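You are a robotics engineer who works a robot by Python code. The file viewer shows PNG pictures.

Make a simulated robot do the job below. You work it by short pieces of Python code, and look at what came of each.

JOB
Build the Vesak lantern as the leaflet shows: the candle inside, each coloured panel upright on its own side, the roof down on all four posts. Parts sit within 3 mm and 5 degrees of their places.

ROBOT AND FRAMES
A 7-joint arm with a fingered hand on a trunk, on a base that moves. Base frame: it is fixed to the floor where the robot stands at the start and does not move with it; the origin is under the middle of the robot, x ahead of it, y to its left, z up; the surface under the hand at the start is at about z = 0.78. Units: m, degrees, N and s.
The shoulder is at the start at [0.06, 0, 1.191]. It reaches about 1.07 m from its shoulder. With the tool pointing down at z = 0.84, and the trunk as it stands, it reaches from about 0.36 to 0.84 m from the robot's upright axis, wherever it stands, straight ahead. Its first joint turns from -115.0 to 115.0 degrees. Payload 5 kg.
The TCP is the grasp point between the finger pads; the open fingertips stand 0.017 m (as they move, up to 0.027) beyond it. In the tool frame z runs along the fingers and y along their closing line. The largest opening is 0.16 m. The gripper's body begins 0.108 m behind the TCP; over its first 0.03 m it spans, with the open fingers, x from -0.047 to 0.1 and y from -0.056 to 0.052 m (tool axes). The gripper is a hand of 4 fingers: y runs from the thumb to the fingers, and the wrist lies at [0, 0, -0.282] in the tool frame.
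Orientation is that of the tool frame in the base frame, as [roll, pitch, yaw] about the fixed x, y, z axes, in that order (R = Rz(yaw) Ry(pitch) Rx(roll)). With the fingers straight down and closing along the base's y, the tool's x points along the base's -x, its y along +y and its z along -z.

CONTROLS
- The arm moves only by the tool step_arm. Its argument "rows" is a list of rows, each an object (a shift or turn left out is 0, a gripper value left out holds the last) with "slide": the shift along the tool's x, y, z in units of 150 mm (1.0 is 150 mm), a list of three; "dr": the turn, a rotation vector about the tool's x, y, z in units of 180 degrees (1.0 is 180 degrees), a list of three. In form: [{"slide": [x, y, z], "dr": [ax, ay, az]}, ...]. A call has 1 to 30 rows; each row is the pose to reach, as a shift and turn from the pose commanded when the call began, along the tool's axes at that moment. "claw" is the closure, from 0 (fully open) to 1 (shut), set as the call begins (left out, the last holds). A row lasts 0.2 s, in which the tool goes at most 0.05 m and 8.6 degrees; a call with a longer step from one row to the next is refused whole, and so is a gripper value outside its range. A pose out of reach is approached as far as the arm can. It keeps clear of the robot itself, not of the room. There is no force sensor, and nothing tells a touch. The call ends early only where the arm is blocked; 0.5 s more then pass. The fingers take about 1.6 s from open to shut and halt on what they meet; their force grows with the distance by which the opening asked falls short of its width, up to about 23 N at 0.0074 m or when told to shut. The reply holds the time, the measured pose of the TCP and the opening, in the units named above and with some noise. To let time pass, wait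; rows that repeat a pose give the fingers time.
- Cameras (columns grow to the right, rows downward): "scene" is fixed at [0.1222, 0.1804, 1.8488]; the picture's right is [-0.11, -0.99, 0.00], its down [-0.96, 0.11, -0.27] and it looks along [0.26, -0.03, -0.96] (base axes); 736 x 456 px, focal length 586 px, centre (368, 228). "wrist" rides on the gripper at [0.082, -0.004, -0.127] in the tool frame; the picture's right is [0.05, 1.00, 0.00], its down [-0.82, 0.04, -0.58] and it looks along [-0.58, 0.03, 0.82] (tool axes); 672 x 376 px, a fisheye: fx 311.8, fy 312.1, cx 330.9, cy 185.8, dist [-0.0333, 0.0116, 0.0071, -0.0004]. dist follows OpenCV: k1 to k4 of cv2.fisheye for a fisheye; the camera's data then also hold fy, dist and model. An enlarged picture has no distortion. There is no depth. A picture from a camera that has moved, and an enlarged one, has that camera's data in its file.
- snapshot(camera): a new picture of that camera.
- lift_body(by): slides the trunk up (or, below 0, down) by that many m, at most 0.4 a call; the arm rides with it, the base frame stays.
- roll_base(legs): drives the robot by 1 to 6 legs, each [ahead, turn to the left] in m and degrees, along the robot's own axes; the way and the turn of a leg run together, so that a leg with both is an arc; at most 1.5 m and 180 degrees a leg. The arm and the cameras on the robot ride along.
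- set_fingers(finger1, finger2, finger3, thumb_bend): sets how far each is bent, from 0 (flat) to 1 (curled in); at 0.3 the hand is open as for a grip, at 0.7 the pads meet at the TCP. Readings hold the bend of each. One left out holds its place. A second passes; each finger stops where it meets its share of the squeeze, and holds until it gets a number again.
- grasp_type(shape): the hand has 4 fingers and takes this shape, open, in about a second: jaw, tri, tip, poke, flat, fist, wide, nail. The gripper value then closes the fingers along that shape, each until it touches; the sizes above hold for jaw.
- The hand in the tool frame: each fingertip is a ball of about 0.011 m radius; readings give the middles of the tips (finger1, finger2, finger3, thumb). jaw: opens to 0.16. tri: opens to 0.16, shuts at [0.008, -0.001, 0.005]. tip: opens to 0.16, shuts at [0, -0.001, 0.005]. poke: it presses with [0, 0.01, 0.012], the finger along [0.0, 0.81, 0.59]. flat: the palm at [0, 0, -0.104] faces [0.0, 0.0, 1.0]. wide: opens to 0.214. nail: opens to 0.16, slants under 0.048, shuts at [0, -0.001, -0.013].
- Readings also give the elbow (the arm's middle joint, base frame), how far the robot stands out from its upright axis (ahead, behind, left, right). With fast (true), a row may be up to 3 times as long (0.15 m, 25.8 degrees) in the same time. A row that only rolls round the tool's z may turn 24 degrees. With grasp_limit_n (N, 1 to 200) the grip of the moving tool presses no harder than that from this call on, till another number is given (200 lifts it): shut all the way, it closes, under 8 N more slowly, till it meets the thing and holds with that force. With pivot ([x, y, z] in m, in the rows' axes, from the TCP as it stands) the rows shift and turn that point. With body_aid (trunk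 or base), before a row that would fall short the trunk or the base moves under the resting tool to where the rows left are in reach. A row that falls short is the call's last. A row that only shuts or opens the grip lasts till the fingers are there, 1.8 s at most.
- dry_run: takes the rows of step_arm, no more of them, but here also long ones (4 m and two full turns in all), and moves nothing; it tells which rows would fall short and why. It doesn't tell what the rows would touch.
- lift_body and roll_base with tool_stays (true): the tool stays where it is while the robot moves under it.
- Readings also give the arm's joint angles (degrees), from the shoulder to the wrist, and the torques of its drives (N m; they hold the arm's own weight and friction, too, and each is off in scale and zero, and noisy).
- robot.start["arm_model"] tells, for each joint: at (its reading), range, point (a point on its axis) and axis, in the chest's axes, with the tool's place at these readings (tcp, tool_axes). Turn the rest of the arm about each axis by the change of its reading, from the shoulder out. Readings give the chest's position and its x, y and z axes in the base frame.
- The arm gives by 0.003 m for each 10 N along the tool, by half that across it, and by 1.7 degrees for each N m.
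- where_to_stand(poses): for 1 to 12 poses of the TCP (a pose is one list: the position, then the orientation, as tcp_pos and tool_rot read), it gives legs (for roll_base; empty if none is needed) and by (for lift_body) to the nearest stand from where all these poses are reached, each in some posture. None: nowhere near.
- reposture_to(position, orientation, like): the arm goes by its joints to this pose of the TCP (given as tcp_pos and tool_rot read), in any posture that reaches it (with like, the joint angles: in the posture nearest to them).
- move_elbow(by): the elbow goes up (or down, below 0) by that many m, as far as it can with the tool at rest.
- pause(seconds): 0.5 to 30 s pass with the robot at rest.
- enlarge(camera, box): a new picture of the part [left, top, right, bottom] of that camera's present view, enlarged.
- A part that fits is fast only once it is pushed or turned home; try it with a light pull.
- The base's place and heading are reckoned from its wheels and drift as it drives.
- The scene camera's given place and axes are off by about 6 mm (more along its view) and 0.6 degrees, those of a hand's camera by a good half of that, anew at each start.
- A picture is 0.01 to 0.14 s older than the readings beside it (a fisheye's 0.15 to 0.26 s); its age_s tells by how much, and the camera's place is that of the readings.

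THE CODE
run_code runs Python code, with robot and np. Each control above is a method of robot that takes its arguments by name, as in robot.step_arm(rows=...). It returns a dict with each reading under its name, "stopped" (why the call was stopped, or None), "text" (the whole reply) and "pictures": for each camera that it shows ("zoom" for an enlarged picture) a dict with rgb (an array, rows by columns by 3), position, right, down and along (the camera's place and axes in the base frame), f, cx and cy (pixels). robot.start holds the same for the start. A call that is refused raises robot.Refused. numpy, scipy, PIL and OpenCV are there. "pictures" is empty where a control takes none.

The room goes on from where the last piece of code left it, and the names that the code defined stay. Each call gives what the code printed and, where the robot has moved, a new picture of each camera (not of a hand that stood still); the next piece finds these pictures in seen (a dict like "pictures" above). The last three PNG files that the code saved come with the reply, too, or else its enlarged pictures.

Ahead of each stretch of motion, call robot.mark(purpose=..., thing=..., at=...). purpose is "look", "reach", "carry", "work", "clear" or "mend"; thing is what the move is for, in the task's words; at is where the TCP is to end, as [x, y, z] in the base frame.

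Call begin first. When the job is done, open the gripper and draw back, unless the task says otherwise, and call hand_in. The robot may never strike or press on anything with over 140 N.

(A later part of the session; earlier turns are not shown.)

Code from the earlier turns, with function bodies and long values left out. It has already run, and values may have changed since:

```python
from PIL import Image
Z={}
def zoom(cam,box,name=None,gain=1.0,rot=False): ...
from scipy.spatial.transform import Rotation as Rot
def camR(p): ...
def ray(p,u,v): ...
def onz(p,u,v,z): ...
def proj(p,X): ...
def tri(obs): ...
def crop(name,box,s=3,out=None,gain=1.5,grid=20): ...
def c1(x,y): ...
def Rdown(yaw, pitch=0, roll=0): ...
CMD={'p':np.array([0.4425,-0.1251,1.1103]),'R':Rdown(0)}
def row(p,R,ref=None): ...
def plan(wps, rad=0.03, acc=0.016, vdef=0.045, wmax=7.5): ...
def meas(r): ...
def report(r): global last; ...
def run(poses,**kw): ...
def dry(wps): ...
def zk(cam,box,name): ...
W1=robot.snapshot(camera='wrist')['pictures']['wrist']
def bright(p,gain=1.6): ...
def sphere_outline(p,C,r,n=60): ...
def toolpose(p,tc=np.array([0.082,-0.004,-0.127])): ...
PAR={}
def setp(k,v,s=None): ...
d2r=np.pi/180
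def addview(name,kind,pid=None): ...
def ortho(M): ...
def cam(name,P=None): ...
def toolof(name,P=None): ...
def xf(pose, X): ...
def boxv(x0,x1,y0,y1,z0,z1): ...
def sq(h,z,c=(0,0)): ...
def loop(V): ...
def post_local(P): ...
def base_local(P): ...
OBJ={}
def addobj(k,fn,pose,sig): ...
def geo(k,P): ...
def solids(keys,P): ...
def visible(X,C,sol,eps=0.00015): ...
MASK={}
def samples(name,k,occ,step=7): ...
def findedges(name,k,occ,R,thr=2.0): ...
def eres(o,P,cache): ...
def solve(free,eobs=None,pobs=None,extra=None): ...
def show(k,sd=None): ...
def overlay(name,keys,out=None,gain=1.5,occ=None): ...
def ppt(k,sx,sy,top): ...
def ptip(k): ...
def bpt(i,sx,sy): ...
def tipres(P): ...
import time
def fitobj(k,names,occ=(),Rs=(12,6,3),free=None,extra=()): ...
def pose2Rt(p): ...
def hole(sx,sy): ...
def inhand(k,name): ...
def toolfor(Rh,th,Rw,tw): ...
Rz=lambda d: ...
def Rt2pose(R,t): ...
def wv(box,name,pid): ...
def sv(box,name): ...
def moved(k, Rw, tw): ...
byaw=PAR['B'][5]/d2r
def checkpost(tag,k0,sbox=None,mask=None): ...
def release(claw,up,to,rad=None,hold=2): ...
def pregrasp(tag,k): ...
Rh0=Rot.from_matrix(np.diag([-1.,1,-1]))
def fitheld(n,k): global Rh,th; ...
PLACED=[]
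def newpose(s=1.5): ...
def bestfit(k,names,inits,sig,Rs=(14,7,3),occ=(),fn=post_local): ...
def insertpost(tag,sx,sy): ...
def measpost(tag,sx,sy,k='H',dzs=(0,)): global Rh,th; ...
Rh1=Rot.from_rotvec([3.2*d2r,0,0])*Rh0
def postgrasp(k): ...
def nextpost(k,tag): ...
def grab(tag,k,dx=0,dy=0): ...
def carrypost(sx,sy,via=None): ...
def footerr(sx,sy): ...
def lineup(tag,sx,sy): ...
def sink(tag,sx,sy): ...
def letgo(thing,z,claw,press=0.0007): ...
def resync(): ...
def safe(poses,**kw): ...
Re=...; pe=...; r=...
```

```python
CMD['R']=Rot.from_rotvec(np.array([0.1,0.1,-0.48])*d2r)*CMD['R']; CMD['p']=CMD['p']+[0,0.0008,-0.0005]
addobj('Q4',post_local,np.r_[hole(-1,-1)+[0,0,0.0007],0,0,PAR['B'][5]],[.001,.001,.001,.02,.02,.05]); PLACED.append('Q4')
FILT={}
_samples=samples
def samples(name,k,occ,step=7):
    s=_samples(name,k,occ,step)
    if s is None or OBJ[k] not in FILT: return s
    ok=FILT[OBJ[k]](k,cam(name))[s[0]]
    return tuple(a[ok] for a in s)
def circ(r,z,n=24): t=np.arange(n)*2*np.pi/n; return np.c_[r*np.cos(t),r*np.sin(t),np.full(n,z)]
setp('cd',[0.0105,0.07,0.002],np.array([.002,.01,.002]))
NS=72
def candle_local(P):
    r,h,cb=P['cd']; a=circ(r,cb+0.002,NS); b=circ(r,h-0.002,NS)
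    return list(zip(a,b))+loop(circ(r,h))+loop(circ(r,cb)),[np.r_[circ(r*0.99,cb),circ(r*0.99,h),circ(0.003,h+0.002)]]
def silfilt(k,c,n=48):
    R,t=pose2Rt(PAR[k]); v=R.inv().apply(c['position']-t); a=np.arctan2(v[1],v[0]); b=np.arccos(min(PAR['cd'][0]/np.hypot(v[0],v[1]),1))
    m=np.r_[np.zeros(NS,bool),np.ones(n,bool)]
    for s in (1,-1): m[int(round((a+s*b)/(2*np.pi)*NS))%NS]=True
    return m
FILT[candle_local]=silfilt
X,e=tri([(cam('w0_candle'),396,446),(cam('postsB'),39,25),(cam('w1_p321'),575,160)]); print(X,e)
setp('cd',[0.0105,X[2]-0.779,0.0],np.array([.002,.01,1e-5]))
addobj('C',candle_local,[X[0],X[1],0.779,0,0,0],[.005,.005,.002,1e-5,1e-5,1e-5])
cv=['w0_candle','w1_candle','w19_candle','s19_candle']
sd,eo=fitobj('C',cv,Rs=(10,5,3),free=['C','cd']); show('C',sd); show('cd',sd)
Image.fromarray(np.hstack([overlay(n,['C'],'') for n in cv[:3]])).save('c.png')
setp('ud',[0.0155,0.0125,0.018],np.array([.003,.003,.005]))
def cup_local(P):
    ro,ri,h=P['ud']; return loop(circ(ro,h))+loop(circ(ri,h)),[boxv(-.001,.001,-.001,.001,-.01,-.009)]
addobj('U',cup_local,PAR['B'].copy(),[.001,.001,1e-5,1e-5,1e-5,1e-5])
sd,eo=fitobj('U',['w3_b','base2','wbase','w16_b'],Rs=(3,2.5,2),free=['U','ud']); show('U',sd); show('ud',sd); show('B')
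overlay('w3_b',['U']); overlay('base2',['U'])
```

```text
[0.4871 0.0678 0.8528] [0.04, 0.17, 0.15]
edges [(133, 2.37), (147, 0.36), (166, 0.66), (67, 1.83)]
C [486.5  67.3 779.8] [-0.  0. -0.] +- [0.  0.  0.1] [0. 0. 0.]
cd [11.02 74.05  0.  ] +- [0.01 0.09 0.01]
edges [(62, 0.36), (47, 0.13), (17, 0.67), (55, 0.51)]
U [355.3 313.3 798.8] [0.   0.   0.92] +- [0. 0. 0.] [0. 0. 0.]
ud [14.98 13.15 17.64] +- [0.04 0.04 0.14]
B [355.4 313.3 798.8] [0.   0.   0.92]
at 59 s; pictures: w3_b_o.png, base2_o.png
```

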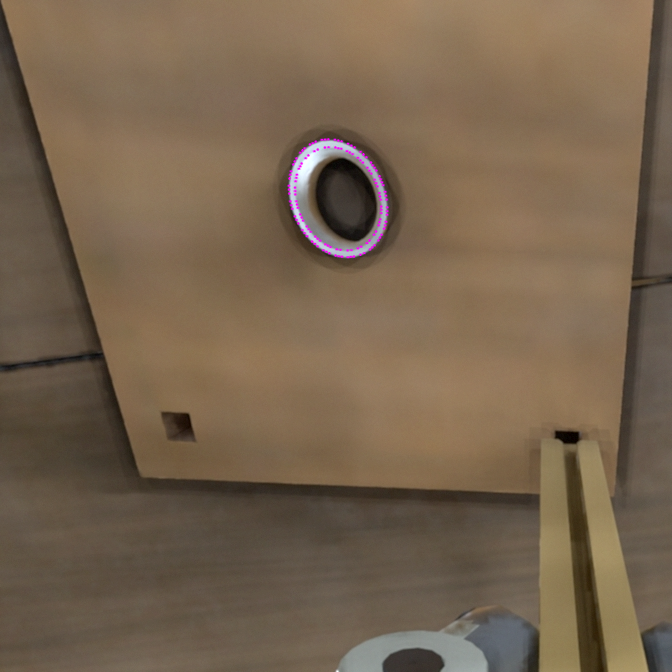

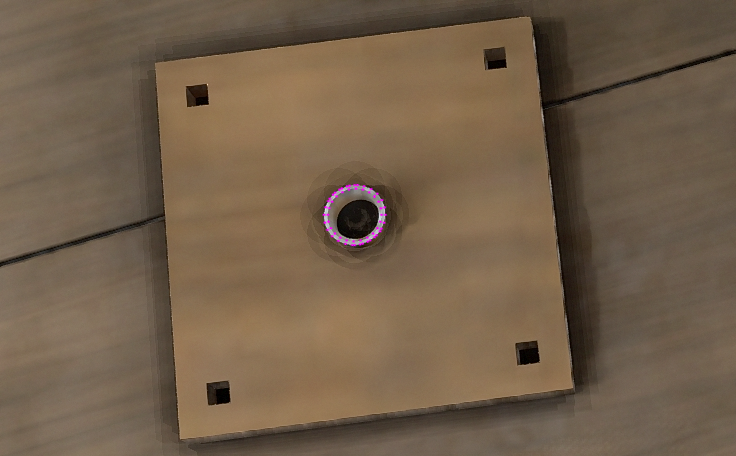

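View /workdir/runs/start0/c.png

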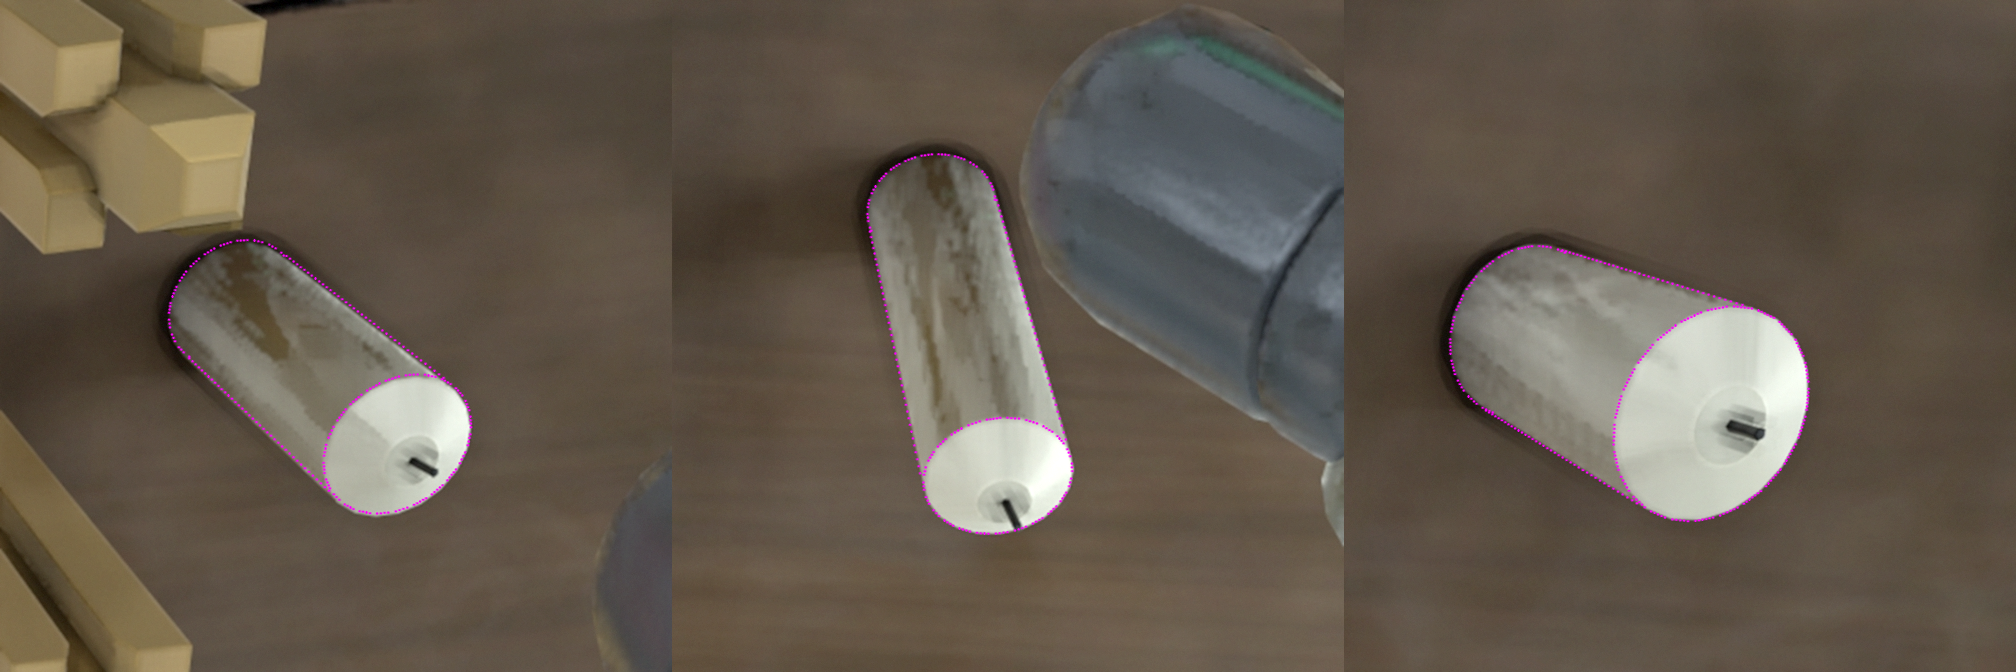

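```python
OFF=np.array([0.0013,-0.0006,-0.0018])   # true minus commanded, on average
def settle(poses): return poses+[poses[-1]]
letgo('post',1.025,0.66)
Rg=Rz(byaw)*Rh1.inv()
g=np.r_[PAR['C'][:2],0.839]-Rg.apply([0,-0.0005,0.005])-OFF
robot.mark(purpose='reach',thing='candle',at=[float(x) for x in g])
r=safe(settle(plan([(np.r_[g[:2],1.03],Rg),(g,Rg,0.035)],rad=0.05,acc=0.012)))
T=newpose(); n=wv([260,70,400,220],'w28',T)
sd,eo=fitobj('C',[n],Rs=(14,7,3),free=[T]); t,R=toolof(n)
print('true-cmd',(t-CMD['p'])*1000,'candle in tool',R.inv().apply(np.r_[PAR['C'][:2],0.839]-t)*1000); overlay(n,['C'])
sv([170,170,350,340],'s28'); overlay('s28',['B']+PLACED)
```

```text
t 61.6 stopped None tcp [0.2833 0.2384 1.0222] rot [176.4, 0.1, -178.4] | meas-cmd mm [ 2.6  0.3 -2.8] deg [-0.24 -0.08  0.11]
  w 0.0542 bend [0.01, 0.56, 0.02, 0.57] tips [[0.0304, 0.1245, -0.0134], [0.0001, 0.0376, 0.0074], [-0.0297, 0.1219, -0.0124], [0.0001, -0.0399, 0.0046]] 
  q [19.6, -2.5, 63.5, 141.6, -3.2, 43.3, -65.1] tau [-0.65, -3.96, -0.57, -8.4, 0.47, 0.22, -0.17] chest [0.0002, 0.0003, 1.1938]
t 65.0 stopped None tcp [0.484  0.0678 0.8433] rot [176.7, 0.1, -179.1] | meas-cmd mm [-1.2 -0.3 -2.5] deg [ 0.1  -0.1  -0.02]
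  w 0.0539 bend [0.02, 0.56, 0.02, 0.57] tips [[0.0304, 0.1245, -0.0134], [0.0001, 0.0376, 0.0074], [-0.0297, 0.1219, -0.0124], [0.0001, -0.0399, 0.0046]] 
  q [16.2, 39.6, 26.1, 124.5, -42.6, 26.2, -59.4] tau [-0.63, -20.52, 3.16, -4.54, 0.3, 0.12, -0.12] chest [0.0, 0.0002, 1.1936]
edges [(172, 0.17)]
true-cmd [-0.0241 -0.6562 -3.1608] candle in tool [-1.3209 -0.3919  3.6444]
at 65 s; pictures: scene, wrist, w28_o.png, s28_o.png
```

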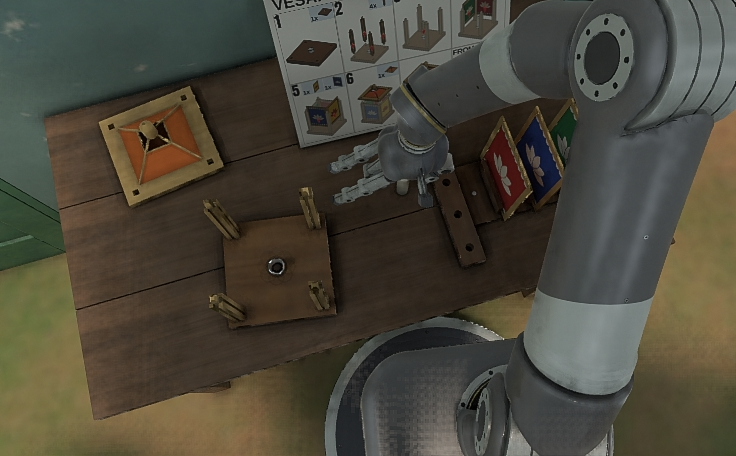

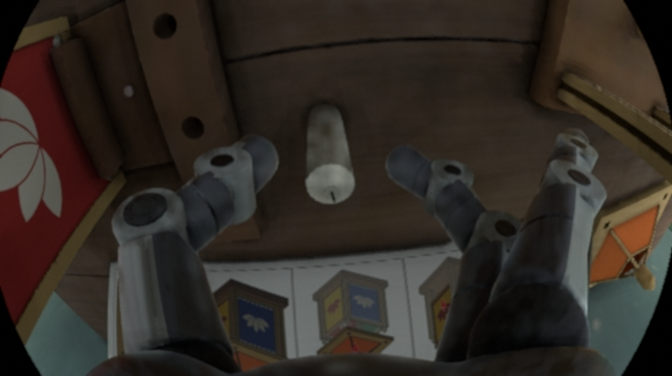

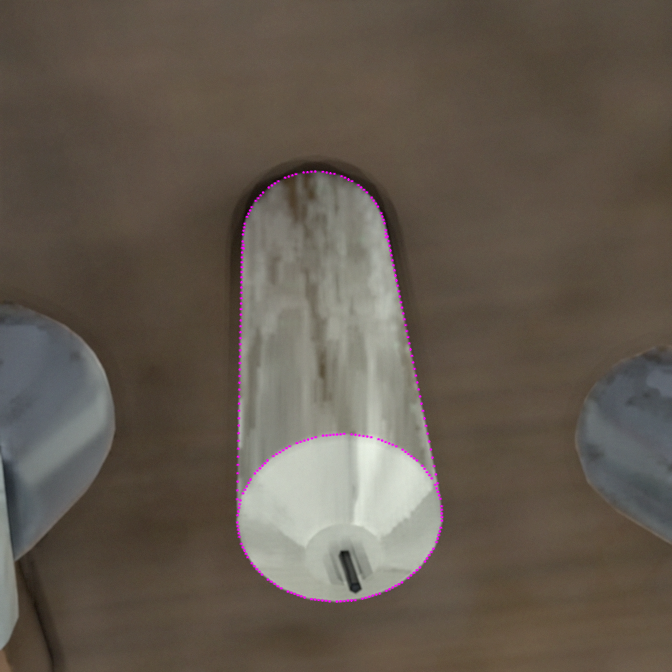

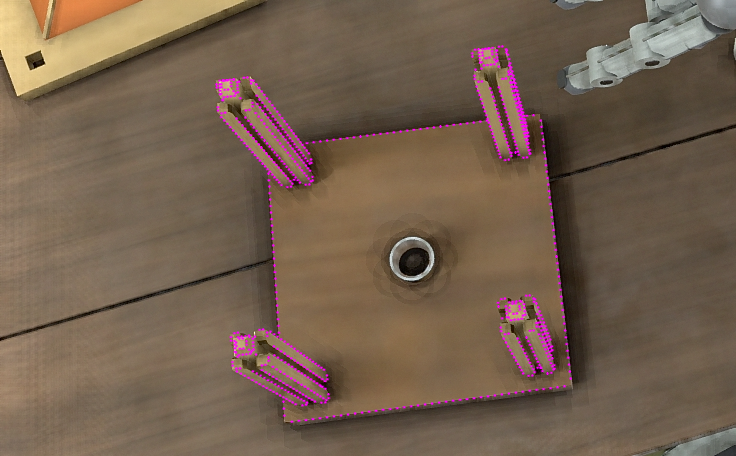

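```python
sv([190,185,290,250],'s28_1');sv([190,275,290,340],'s28_2');sv([265,175,365,240],'s28_3');sv([270,268,370,333],'s28_4')
HS={'Q1':(1,1),'Q2':(-1,1),'Q3':(1,-1),'Q4':(-1,-1)}
for i in range(1,5):
    k='Q%d'%i; sd,eo=fitobj(k,['s28_%d'%i],Rs=(4,2.5)); show(k,sd); print('  top-hole',(xf(PAR[k],np.array([0,0,0.18]))-hole(*HS[k]))*1000)
g=CMD['p']+CMD['R'].apply([-0.0012,0,0]); r=run([(g,CMD['R'])]+[(g,CMD['R'])]*8,claw=1.0,grasp_limit_n=10)
T=newpose(); n=wv([260,70,400,220],'w29',T); t,R=toolof(n)
addobj('HC',candle_local,PAR['C'].copy(),[.005,.005,.002,.1,.1,1e-5]); sd,eo=fitobj('HC',[n],Rs=(25,12,6,3)); show('HC',sd); overlay(n,['HC'])
RhC,thC=inhand('HC',n); print(thC*1000,RhC.apply([0,0,1]))
```

```text
edges [(333, 0.15)]
Q1 [429.4 389.2 799.3] [-0.18 -0.02  0.98] +- [0.3 0.2 0.9] [0.04 0.06 0.3 ]
  top-hole [  0.18     0.2092 180.4991]
edges [(277, 0.12)]
Q2 [278.8 387.1 799.1] [-0.18 -0.03  1.24] +- [0.2 0.2 0.9] [0.04 0.04 0.29]
  top-hole [ -0.4312   0.5365 180.3101]
edges [(288, 0.15)]
Q3 [431.8 239.2 799.4] [-0.12  0.02  0.59] +- [0.4 0.1 0.9] [0.03 0.1  0.3 ]
  top-hole [  0.2453   0.0118 180.6566]
edges [(198, 0.19)]
Q4 [282.4 237.  799.4] [-0.09 -0.22  0.89] +- [0.2 0.1 1. ] [0.03 0.05 0.3 ]
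  top-hole [  0.1078   0.2162 180.6233]
t 67.3 stopped None tcp [0.4868 0.068  0.8435] rot [176.7, 0.2, -179.1] | meas-cmd mm [ 0.4 -0.1 -2.3] deg [ 0.1  -0.2  -0.02]
  w 0.0193 bend [0.16, 0.66, 0.15, 0.65] tips [[0.0297, 0.1078, -0.002], [-0.0002, 0.0185, 0.0055], [-0.0301, 0.1084, -0.0017], [0.0001, -0.0218, 0.0029]] 
  q [16.2, 39.7, 26.0, 124.3, -42.7, 26.3, -59.5] tau [-0.33, -20.86, 3.88, -4.46, 0.45, 0.17, -0.15] chest [0.0001, 0.0002, 1.1936]
edges [(172, 0.29)]
HC [486.9  66.8 781.4] [-0.97 -0.05 -0.  ] +- [0.1 0.  0.1] [0.04 0.05 0.  ]
[ 0.344  -3.6406 61.6376] [-0.0032  0.0717 -0.9974]
at 67 s; pictures: scene, wrist, w29_o.png
```

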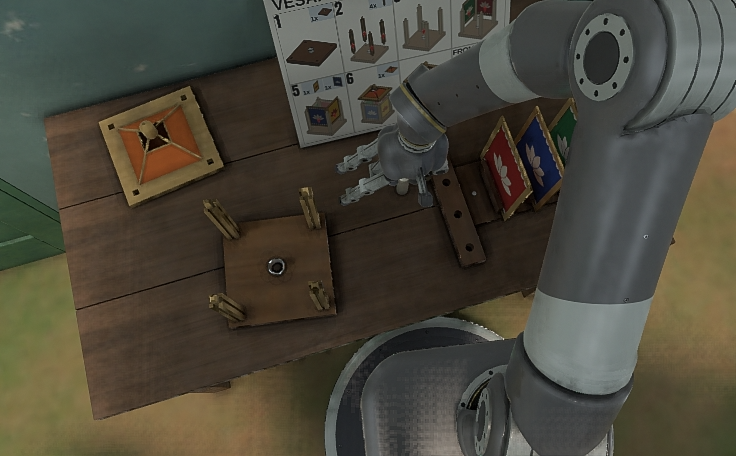

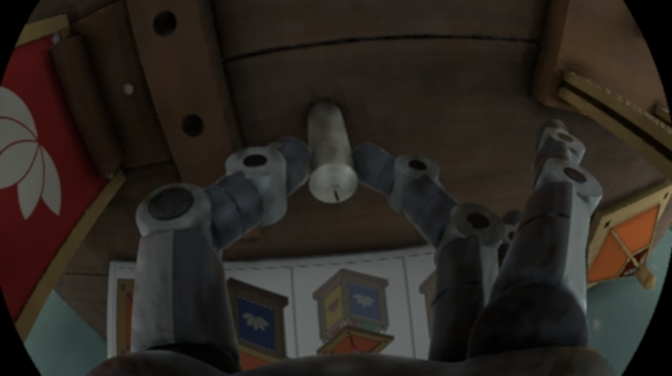

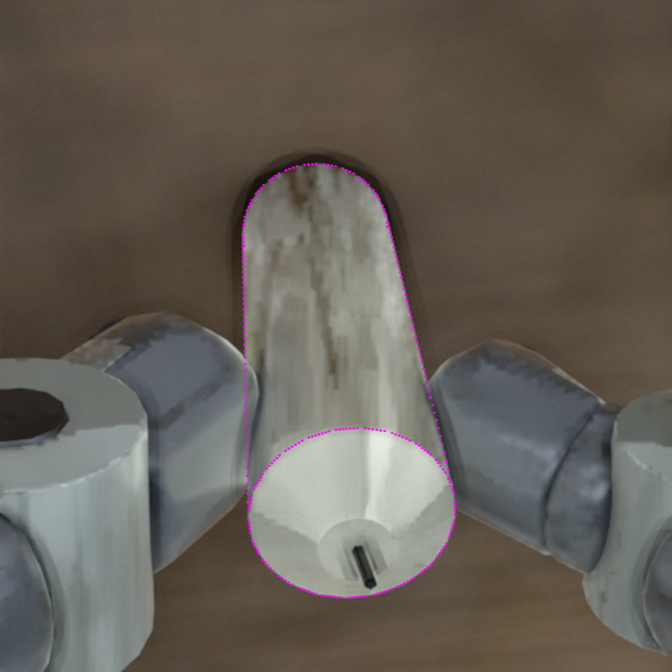

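```python
BC=PAR['B'][:3].copy()
def upright(Rh_,th_,tw,yaw):
    # tool pose with the held round thing upright at tw and the hand at the given yaw
    ax=Rdown(yaw).apply(Rh_.apply([0,0,1.])); dR,_=Rot.align_vectors([[0,0,1.]],[ax]); R=dR*Rdown(yaw); return tw-R.apply(th_),R
p1,R1=upright(RhC,thC,BC+[0,0,0.0235],byaw); p1=p1-OFF; print(p1)
robot.mark(purpose='carry',thing='candle',at=[float(x) for x in p1-[0,0,0.0235]])
c=CMD['p'].copy();R0=CMD['R']
r=safe(settle(plan([(c+[0,0,0.02],R0,0.02),((0.47,0.075,1.03),R0),((0.36,0.2,1.03),R1),(np.r_[p1[:2],1.03],R1),(p1,R1,0.03)],rad=[0.01,0.06,0.05,0.04],acc=0.012)))
def meascandle(tag):
    global RhC,thC
    T=newpose(); n=wv([260,60,400,220],tag,T); nb=wv([180,0,490,160],tag+'_b',T)
    t,R=toolof(n); addobj('HC',candle_local,Rt2pose(R*RhC,t+R.apply(thC)),[.005,.005,.003,.1,.1,1e-5])
    for R_ in (8,4,2.5):
        eo=[o for o in [findedges(nb,k,['HC','B']+PLACED,R_) for k in ['B']+PLACED]+[findedges(n,'U',['HC'],R_*1.5)] if o]
        sd=solve([T],eobs=eo,pobs=[],extra=[])
    show(T,sd)
    t,R=toolof(n); addobj('HC',candle_local,Rt2pose(R*RhC,t+R.apply(thC)),[.005,.005,.003,.1,.1,1e-5])
    sd,eo=fitobj('HC',[n],Rs=(20,10,5,3)); show('HC',sd); RhC,thC=inhand('HC',n)
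    print('in hand',thC*1000,RhC.apply([0,0,1]),'foot-cup',(PAR['HC'][:3]-BC)*1000)
    overlay(nb,['HC','B','U']+PLACED); overlay(n,['HC','U'])
meascandle('w30')
```

```text
[0.3543 0.3131 0.8858]
t 71.4 stopped None tcp [0.3543 0.3129 0.8851] rot [176.1, 0.1, -179.0] | meas-cmd mm [ 0.  -0.2 -0.7] deg [-0.21  0.08  0.08]
  w 0.0192 bend [0.26, 0.66, 0.15, 0.65] tips [[0.03, 0.0953, 0.0038], [-0.0002, 0.0185, 0.0055], [-0.0301, 0.1087, -0.0023], [0.0001, -0.0218, 0.0029]] 
  q [-14.3, 34.5, 34.3, 127.4, -46.7, 29.4, -19.3] tau [-0.66, -19.64, 3.89, -4.67, 0.38, -0.08, -0.06] chest [-0.0001, 0.0012, 1.1944]
T31 [-0.2 -0.3 -1.6] [0.08 0.07 0.23] +- [0.1 0.1 0.1] [0.09 0.06 0.04]
edges [(155, 0.28)]
HC [354.8 313.  821.1] [-0.04  0.18  0.04] +- [0.1 0.  0.2] [0.04 0.06 0.  ]
in hand [ 0.0664 -3.5416 61.6195] [-0.0034  0.0708 -0.9975] foot-cup [-0.6041 -0.3347 22.2643]
at 71 s; pictures: scene, wrist, w30_b_o.png, w30_o.png
```

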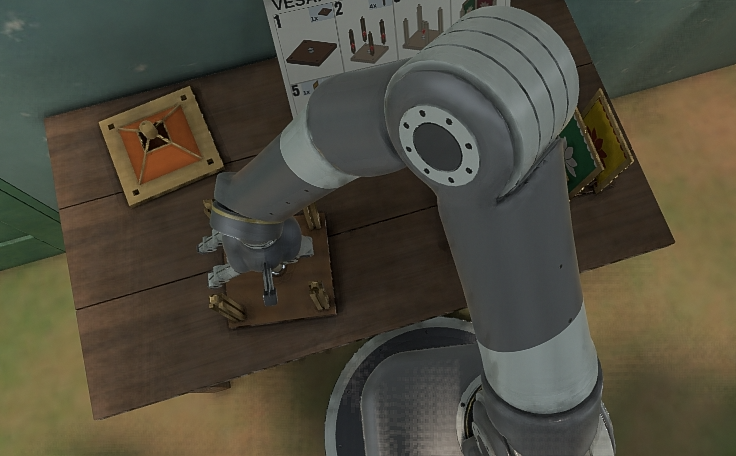

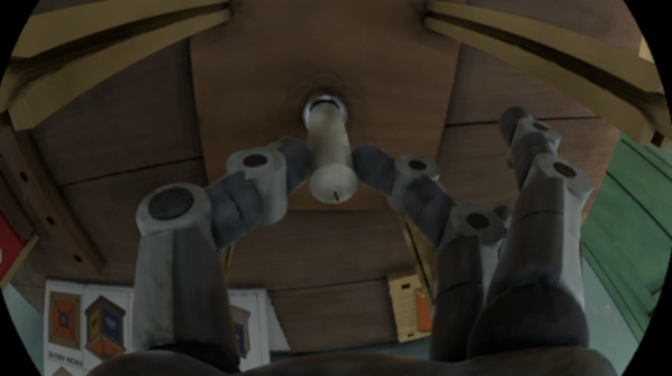

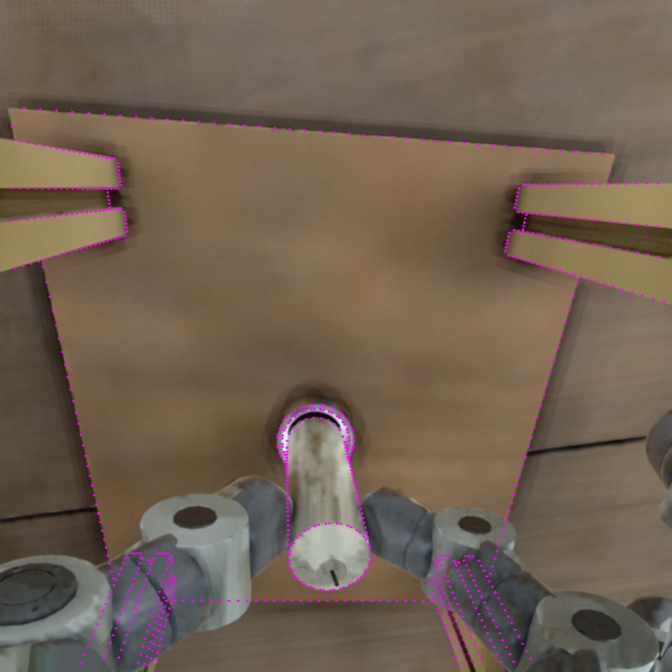

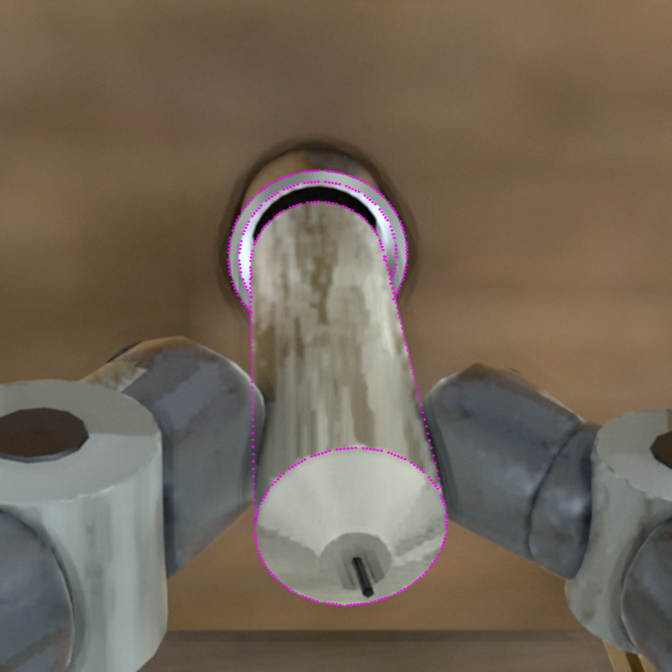

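```python
e=PAR['HC'][:3]-BC; pe=CMD['p']-e+[-0.0002,0,0.001]; Re=CMD['R']
r=safe(settle([(pe+[0,0,z],Re) for z in (0.019,0.016,0.012,0.007,0.003,0.0)]))
meascandle('w31')
```

```text
t 73.0 stopped None tcp [0.3552 0.3131 0.8645] rot [176.1, 0.1, -179.0] | meas-cmd mm [ 0.5 -0.4 -0.1] deg [-0.21  0.08  0.08]
  w 0.0192 bend [0.26, 0.66, 0.15, 0.65] tips [[0.03, 0.0953, 0.0038], [-0.0002, 0.0185, 0.0055], [-0.0301, 0.1087, -0.0023], [0.0001, -0.0218, 0.0029]] 
  q [-17.1, 37.0, 31.0, 126.8, -48.7, 26.7, -16.3] tau [-0.29, -19.4, 3.71, -4.76, 0.28, -0.15, -0.14] chest [-0.0002, 0.001, 1.1945]
T32 [-0.1 -0.1 -1.3] [ 0.02 -0.01  0.15] +- [0.1 0.1 0.1] [0.09 0.08 0.04]
edges [(151, 0.57)]
HC [357.4 313.6 800.5] [-0.29 -0.52  0.03] +- [0.1 0.1 0.2] [0.06 0.07 0.  ]
in hand [-1.2633 -3.7971 62.0746] [ 0.0069  0.0752 -0.9971] foot-cup [2.0159 0.3157 1.68  ]
at 73 s; pictures: scene, wrist, w31_b_o.png, w31_o.png
```

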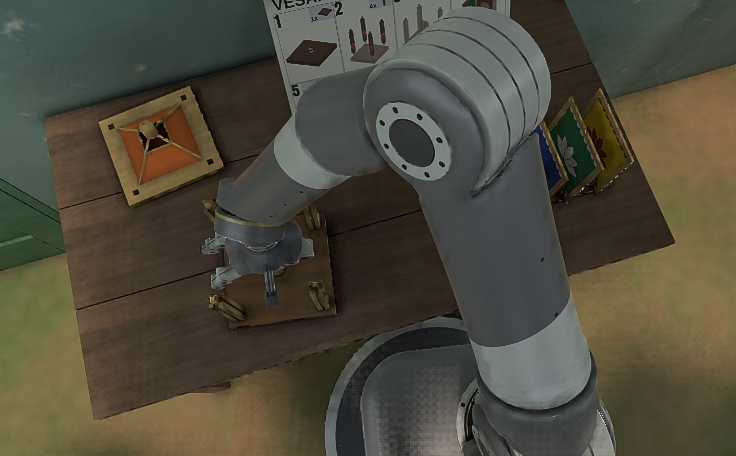

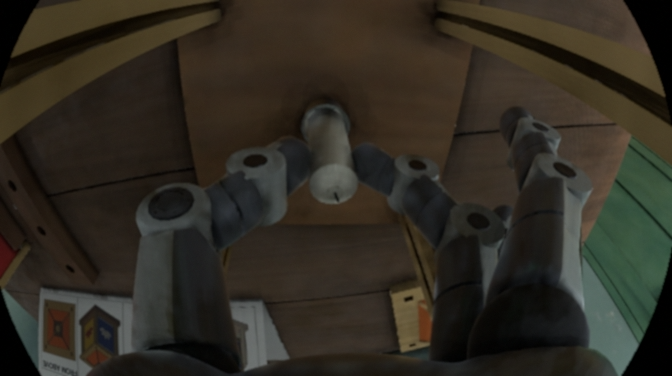

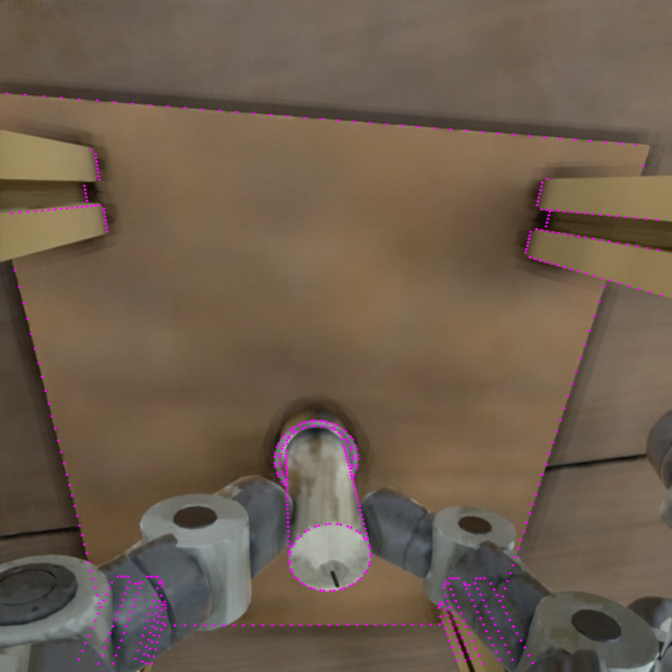

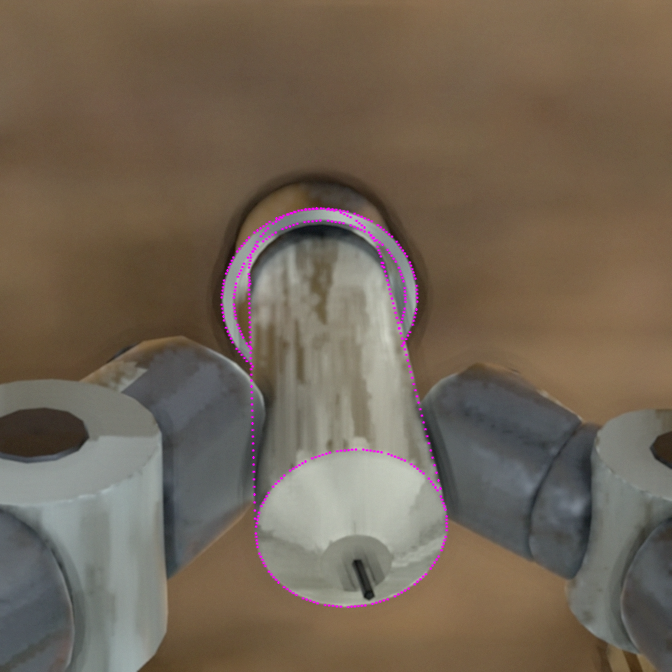

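```python
setp('nd',[0.069,0.168,0.002,0.011],np.array([.005,.01,.001,.003]))
def panel_local(P):
    w,h,t,f=P['nd']; V=boxv(-w,w,-t,t,0,h)
    E=loop(V[:4])+loop(V[4:])+[(V[i],V[i+4]) for i in range(4)]
    return E,[V]
def npt(k,sx,top,sy=0): return lambda P: xf(P[k],np.array([sx*P['nd'][0],sy*P['nd'][2],top*P['nd'][1]]))
NK=['red','blue','green','yellow']
for i,k in enumerate(NK): addobj(k,panel_local,[0.468+0.0113*i,-0.108-0.064*i,0.785,0,0,10.2*d2r],[.01,.01,.01,.04,.005,.02])
po=[('spanels',npt('red',-1,1),(273,320),2),('wpanels',npt('red',-1,1),(558,224),4),('spanels',npt('red',-1,0),(184,426),2),('wpanels',npt('red',-1,0),(560,174),2),('wpanels',npt('red',1,1),(589,560),2),('spanels',npt('red',1,0),(99,212),3),
('spanels',npt('blue',-1,1),(394,279),2),('wpanels',npt('blue',-1,1),(381,247),2),('spanels',npt('blue',-1,0),(287,395),2),('wpanels',npt('blue',-1,0),(444,190),2),('wpanels',npt('blue',1,1),(454,576),2),
('spanels',npt('green',-1,1),(514,249),2),('wpanels',npt('green',-1,1),(209,270),2),('spanels',npt('green',-1,0),(390,365),2),('wpanels',npt('green',-1,0),(332,208),2),('wpanels',npt('green',1,1),(323,590),2),
('spanels',npt('yellow',-1,1),(615,218),2),('wpanels',npt('yellow',-1,1),(69,289),2),('spanels',npt('yellow',-1,0),(493,335),2),('wpanels',npt('yellow',-1,0),(224,223),2),('wpanels',npt('yellow',1,1),(213,602),2)]
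sd=solve(NK+['nd'],eobs=[],pobs=po,extra=[])
for k in NK+['nd']: show(k,sd)
sv([470,85,650,230],'s31_p')
overlay('wpanels',NK);overlay('s19_panels',NK);overlay('w1_panels',NK)
```

```text
red [ 466.9 -105.4  784.8] [ 1.39  0.12 10.04] +- [0.9 0.8 2.4] [0.33 0.23 0.42]
blue [ 477.2 -166.2  788.2] [ 1.05  0.14 10.  ] +- [1.  1.  2.7] [0.35 0.22 0.44]
green [ 488.1 -226.3  788.3] [ 0.89 -0.09 10.46] +- [1.1 1.2 3. ] [0.4  0.22 0.45]
yellow [ 498.2 -286.3  788.6] [-2.16 -0.29 10.41] +- [1.2 1.5 3.1] [0.43 0.22 0.46]
nd [ 66.81 172.38   2.    11.  ] +- [0.5  2.03 1.   3.  ]
at 73 s; pictures: wpanels_o.png, s19_panels_o.png, w1_panels_o.png
```

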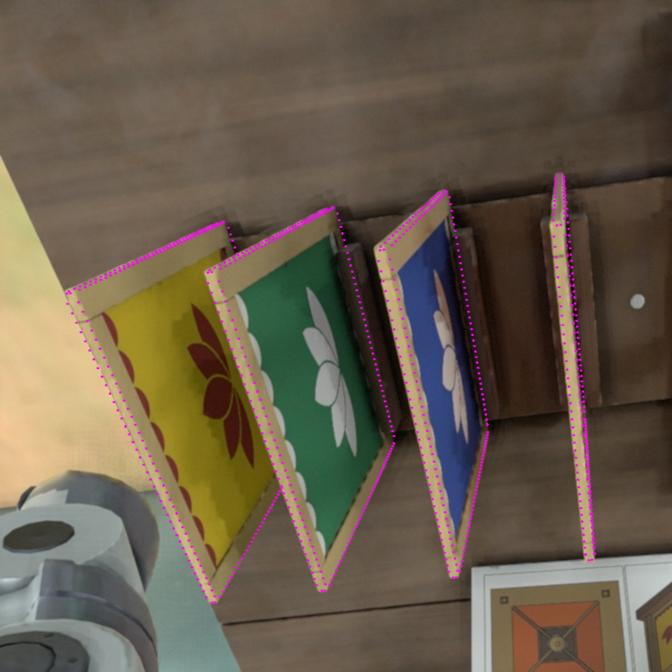

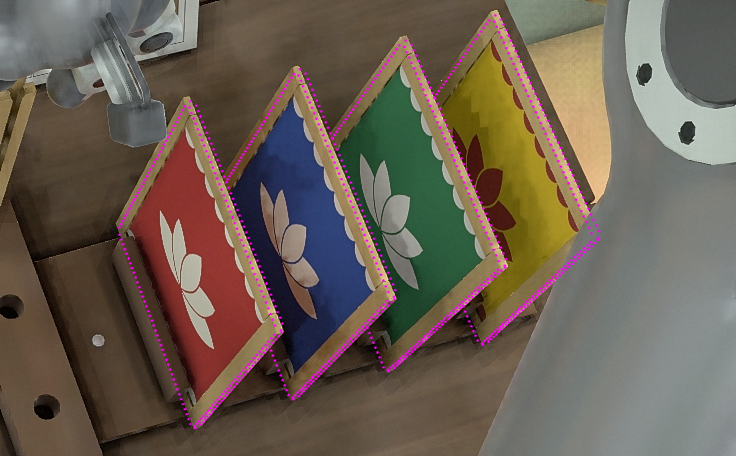

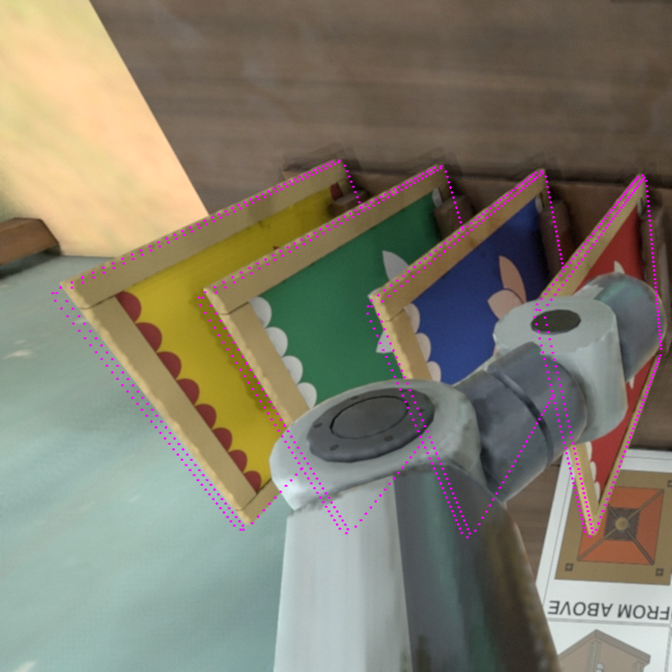

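```python
setp('nd',[0.0675,0.170,0.0016,0.013,0.012],np.array([.005,.01,.001,.004,.004]))
def panel_local(P):
    w,h,t,f,fr=P['nd']; V=boxv(-w,w,-t,t,0,h)
    E=loop(V[:4])+loop(V[4:])+[(V[i],V[i+4]) for i in range(4)]
    for s in (-1,1):
        y=s*t*0.95; E+=[(np.array([-w+f,y,0.03]),np.array([-w+f,y,h-fr])),(np.array([w-f,y,0.03]),np.array([w-f,y,h-fr])),(np.array([-w+f,y,h-fr]),np.array([w-f,y,h-fr]))]
    return E,[V]
def nfilt(k,c):
    m=np.ones(18,bool)
    if k in NK: m[[0,2]]=False   # bottom edges are hidden in the rack
    R,t=pose2Rt(PAR[k]); v=R.inv().apply(c['position']-t)
    if v[1]>-0.02: m[12:15]=False
    if v[1]<0.02: m[15:18]=False
    return m
FILT[panel_local]=nfilt
for k in NK: OBJ[k]=panel_local
MASK['s19_panels']=[[(610,0),(736,0),(736,456),(470,456),(540,300),(600,170)]]
MASK['w1_panels']=[[(265,672),(265,440),(400,370),(490,340),(500,300),(620,265),(672,290),(672,380),(560,470),(540,672)]]
t0=time.time()
nv=[('wpanels',k) for k in NK]+[('s19_panels',k) for k in NK]+[('w0_redA','red'),('w0_redB','red'),('w0_blueA','blue')]+[('w1_panels',k) for k in NK]
for R_ in (6,4,2.5):
    eo=[o for o in (findedges(n,k,NK,R_) for n,k in nv) if o]
    sd=solve(NK+['nd'],eobs=eo,pobs=[],extra=[lambda P:np.array([P[k][2]-P['red'][2] for k in NK[1:]])/0.0002])
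for k in NK+['nd']: show(k,sd)
print([(o['name'],o['k'],round(float(np.median(np.abs(eres(o,PAR,{})))),2)) for o in eo],time.time()-t0)
overlay('w0_redA',NK);overlay('s19_panels',NK);overlay('w1_panels',NK)
```

```text
red [ 468.4 -105.1  785.3] [ 1.6   0.26 10.16] +- [0.2 0.1 1.2] [0.04 0.06 0.04]
blue [ 479.5 -166.4  785.4] [ 1.54  0.24 10.18] +- [0.2 0.3 1.2] [0.11 0.07 0.09]
green [ 491.4 -228.5  785.3] [ 1.19 -0.02 10.42] +- [0.4 0.6 1.2] [0.21 0.14 0.15]
yellow [ 501.2 -288.1  785.3] [-1.44 -0.23 10.27] +- [0.5 0.8 1.2] [0.29 0.16 0.16]
nd [ 69.35 167.95   2.09  10.71  10.3 ] +- [0.07 1.24 0.03 0.09 0.17]
[('wpanels', 'red', 0.66), ('wpanels', 'blue', 0.39), ('wpanels', 'green', 0.24), ('wpanels', 'yellow', 0.44), ('s19_panels', 'red', 0.34), ('s19_panels', 'blue', 0.41), ('s19_panels', 'green', 0.39), ('s19_panels', 'yellow', 0.38), ('w0_redA', 'red', 0.9), ('w0_redB', 'red', 0.29), ('w0_blueA', 'blue', 0.73), ('w1_panels', 'red', 0.48), ('w1_panels', 'blue', 0.5), ('w1_panels', 'green', 0.27), ('w1_panels', 'yellow', 0.3)] 7.466880798339844
at 73 s; pictures: w0_redA_o.png, s19_panels_o.png, w1_panels_o.png
```

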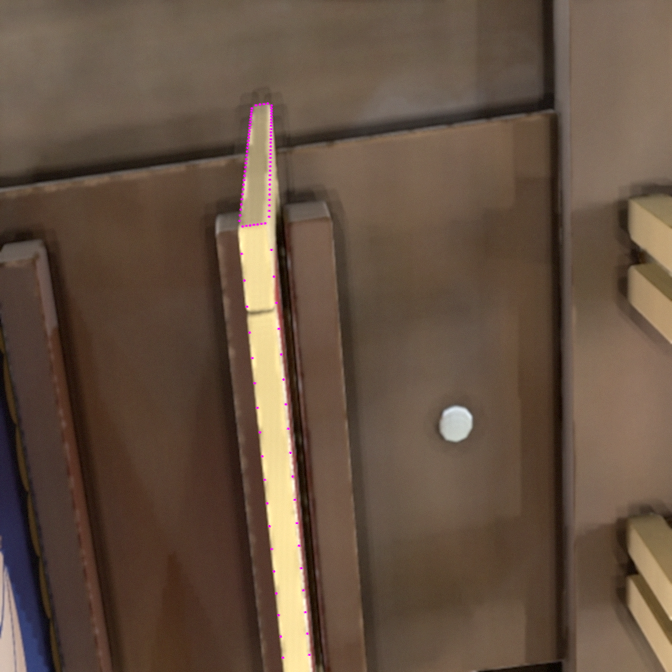

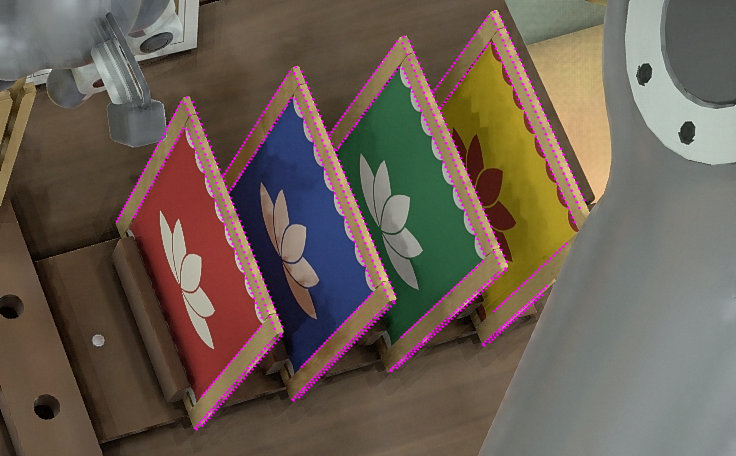

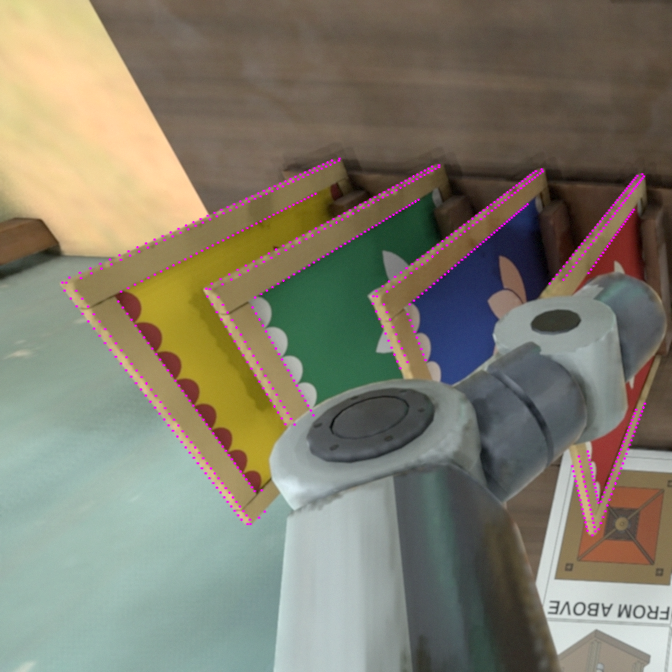

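```python
def fish(name): return cam(name)|{a:W1[a] for a in ('f','fy','cx','cy','dist','model')}
def intool(name,u,v,x,c=None):
    c=c or fish(name); t,R=toolof(name); o=R.inv().apply(c['position']-t); d=R.inv().apply(ray(c,u,v)); return (o+d*(x-o[0])/d[0])*1000
print('open51 f DIP',intool('w19',450,171,0.011),'PIP',intool('w19',504,228,0.012),'thumb DIP',intool('w19',224,161,0.014),'PIP',intool('w19',146,208,0.015))
print('shut f DIP',intool('w20',410,164,0.011),'PIP',intool('w20',474,221,0.012),'thumb DIP',intool('w20',253,160,0.014),'PIP',intool('w20',171,203,0.015))
c=cam('w9_h')
print('thumb cap rim',[intool('w9_h',u,v,0.0135,c) for u,v in [(115,388),(115,487),(13,440),(215,435),(115,430)]])
print('finger cap rim',[intool('w9_h',u,v,0.011,c) for u,v in [(602,407),(602,485),(525,445),(602,441)]])
print('f1 open',intool('w19',575,145,0.041),intool('w19',582,180,0.042))
```

```text
open51 f DIP [ 11.      53.7891 -13.3733] PIP [ 12.      63.9517 -52.4706] thumb DIP [ 14.     -44.9829 -19.0722] PIP [ 15.     -65.3291 -53.4422]
shut f DIP [11.     35.2532 -9.5558] PIP [ 12.      52.0098 -48.5933] thumb DIP [ 14.     -32.6042 -17.5262] PIP [ 15.     -56.3029 -49.6503]
thumb cap rim [array([ 13.5   , -32.3158,  -5.8774]), array([ 13.5   , -27.6529, -29.8217]), array([ 13.5   , -42.1248, -20.5123]), array([ 13.5   , -17.3805, -17.0052]), array([ 13.5   , -30.16  , -16.9478])]
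finger cap rim [array([11.    , 36.7835,  0.1014]), array([ 11.    ,  32.4704, -20.656 ]), array([ 11.    ,  23.8278, -11.6388]), array([11.    , 34.7687, -9.5952])]
f1 open [ 41.     102.1836 -33.421 ] [ 42.      78.7806 -63.4193]
at 73 s; pictures: none, as the robot has not moved
```

```python
letgo('candle',1.035,0.7,press=0.001)
RhN0=Rot.from_rotvec([5*d2r,0,0])*Rh0; thN0=np.array([0,0,0.005])-RhN0.apply([0,0,0.168-0.008])
OFF=np.array([0.0009,-0.0006,-0.002])
def panelgrasp(k):
    p,R=toolfor(RhN0,thN0,*pose2Rt(PAR[k])); return p-OFF,R
g,Rg=panelgrasp('green'); print(g,Rg.as_euler('xyz',degrees=True))
robot.mark(purpose='reach',thing='green panel',at=[float(x) for x in g])
r=robot.grasp_type(shape='jaw'); report(r)
sv([170,170,350,340],'s32')
r=safe(settle(plan([(np.r_[g[:2],1.045],Rg),(g+[0,0,0.035],Rg,0.025)],rad=0.04,acc=0.012)),claw=0.85)
def prepanel(tag,k,others=()):
    T=newpose(); n=wv([250,0,410,300],tag,T); nw=wv([100,0,560,330],tag+'_w',T)
    overlay(nw,[k]+list(others)); overlay(n,[k]); return T,n,nw
T,n,nw=prepanel('w33','green',['red','blue','yellow'])
```

```text
t 75.3 stopped None tcp [0.354  0.3163 1.0356] rot [175.9, 0.0, -178.9] | meas-cmd mm [-0.7  2.8  0.6] deg [-0.02  0.18  0.18]
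  w 0.0482 bend [0.02, 0.58, 0.01, 0.58] tips [[0.0294, 0.1225, -0.013], [0.0001, 0.0335, 0.0063], [-0.0308, 0.1247, -0.0153], [-0.0003, -0.0364, 0.0036]] 
  q [4.4, 17.4, 55.0, 124.3, -30.4, 50.8, -43.3] tau [-0.82, -12.06, 2.87, -9.22, 0.32, 0.14, -0.06] chest [-0.0002, 0.0013, 1.1945]
[ 0.4905 -0.2318  0.9523] [ 173.835     0.2309 -169.5862]
t 76.2 stopped None tcp [0.3544 0.3161 1.0351] rot [176.0, 0.0, -179.0] | meas-cmd mm [-0.3  2.6  0.1] deg [-0.12  0.18  0.08]
  w 0.1598 bend [0.29, 0.31, 0.29, 0.31] tips [[0.0299, 0.091, 0.0065], [-0.0014, 0.0883, 0.007], [-0.0302, 0.0923, 0.0059], [-0.0004, -0.09, 0.0049]] 
  q [4.3, 17.6, 54.9, 124.3, -30.5, 50.9, -43.2] tau [-0.26, -12.97, 3.47, -8.63, 0.48, 0.1, -0.14] chest [0.0001, 0.0012, 1.1945]
t 80.3 stopped None tcp [ 0.4953 -0.2316  0.9854] rot [174.0, 0.2, -169.4] | meas-cmd mm [ 4.8  0.2 -1.9] deg [-0.17  0.    0.19]
  w 0.0252 bend [0.64, 0.64, 0.64, 0.64] tips [[0.0301, 0.0214, 0.0056], [-0.0001, 0.0223, 0.0059], [-0.0297, 0.0218, 0.0054], [0.0, -0.0252, 0.004]] 
  q [59.6, 31.3, 35.5, 109.4, -32.4, 57.5, -131.9] tau [-0.21, -21.19, 4.22, -7.61, 0.59, 0.32, -0.09] chest [0.0001, 0.0009, 1.1948]
at 80 s; pictures: scene, wrist, w33_w_o.png, w33_o.png
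```

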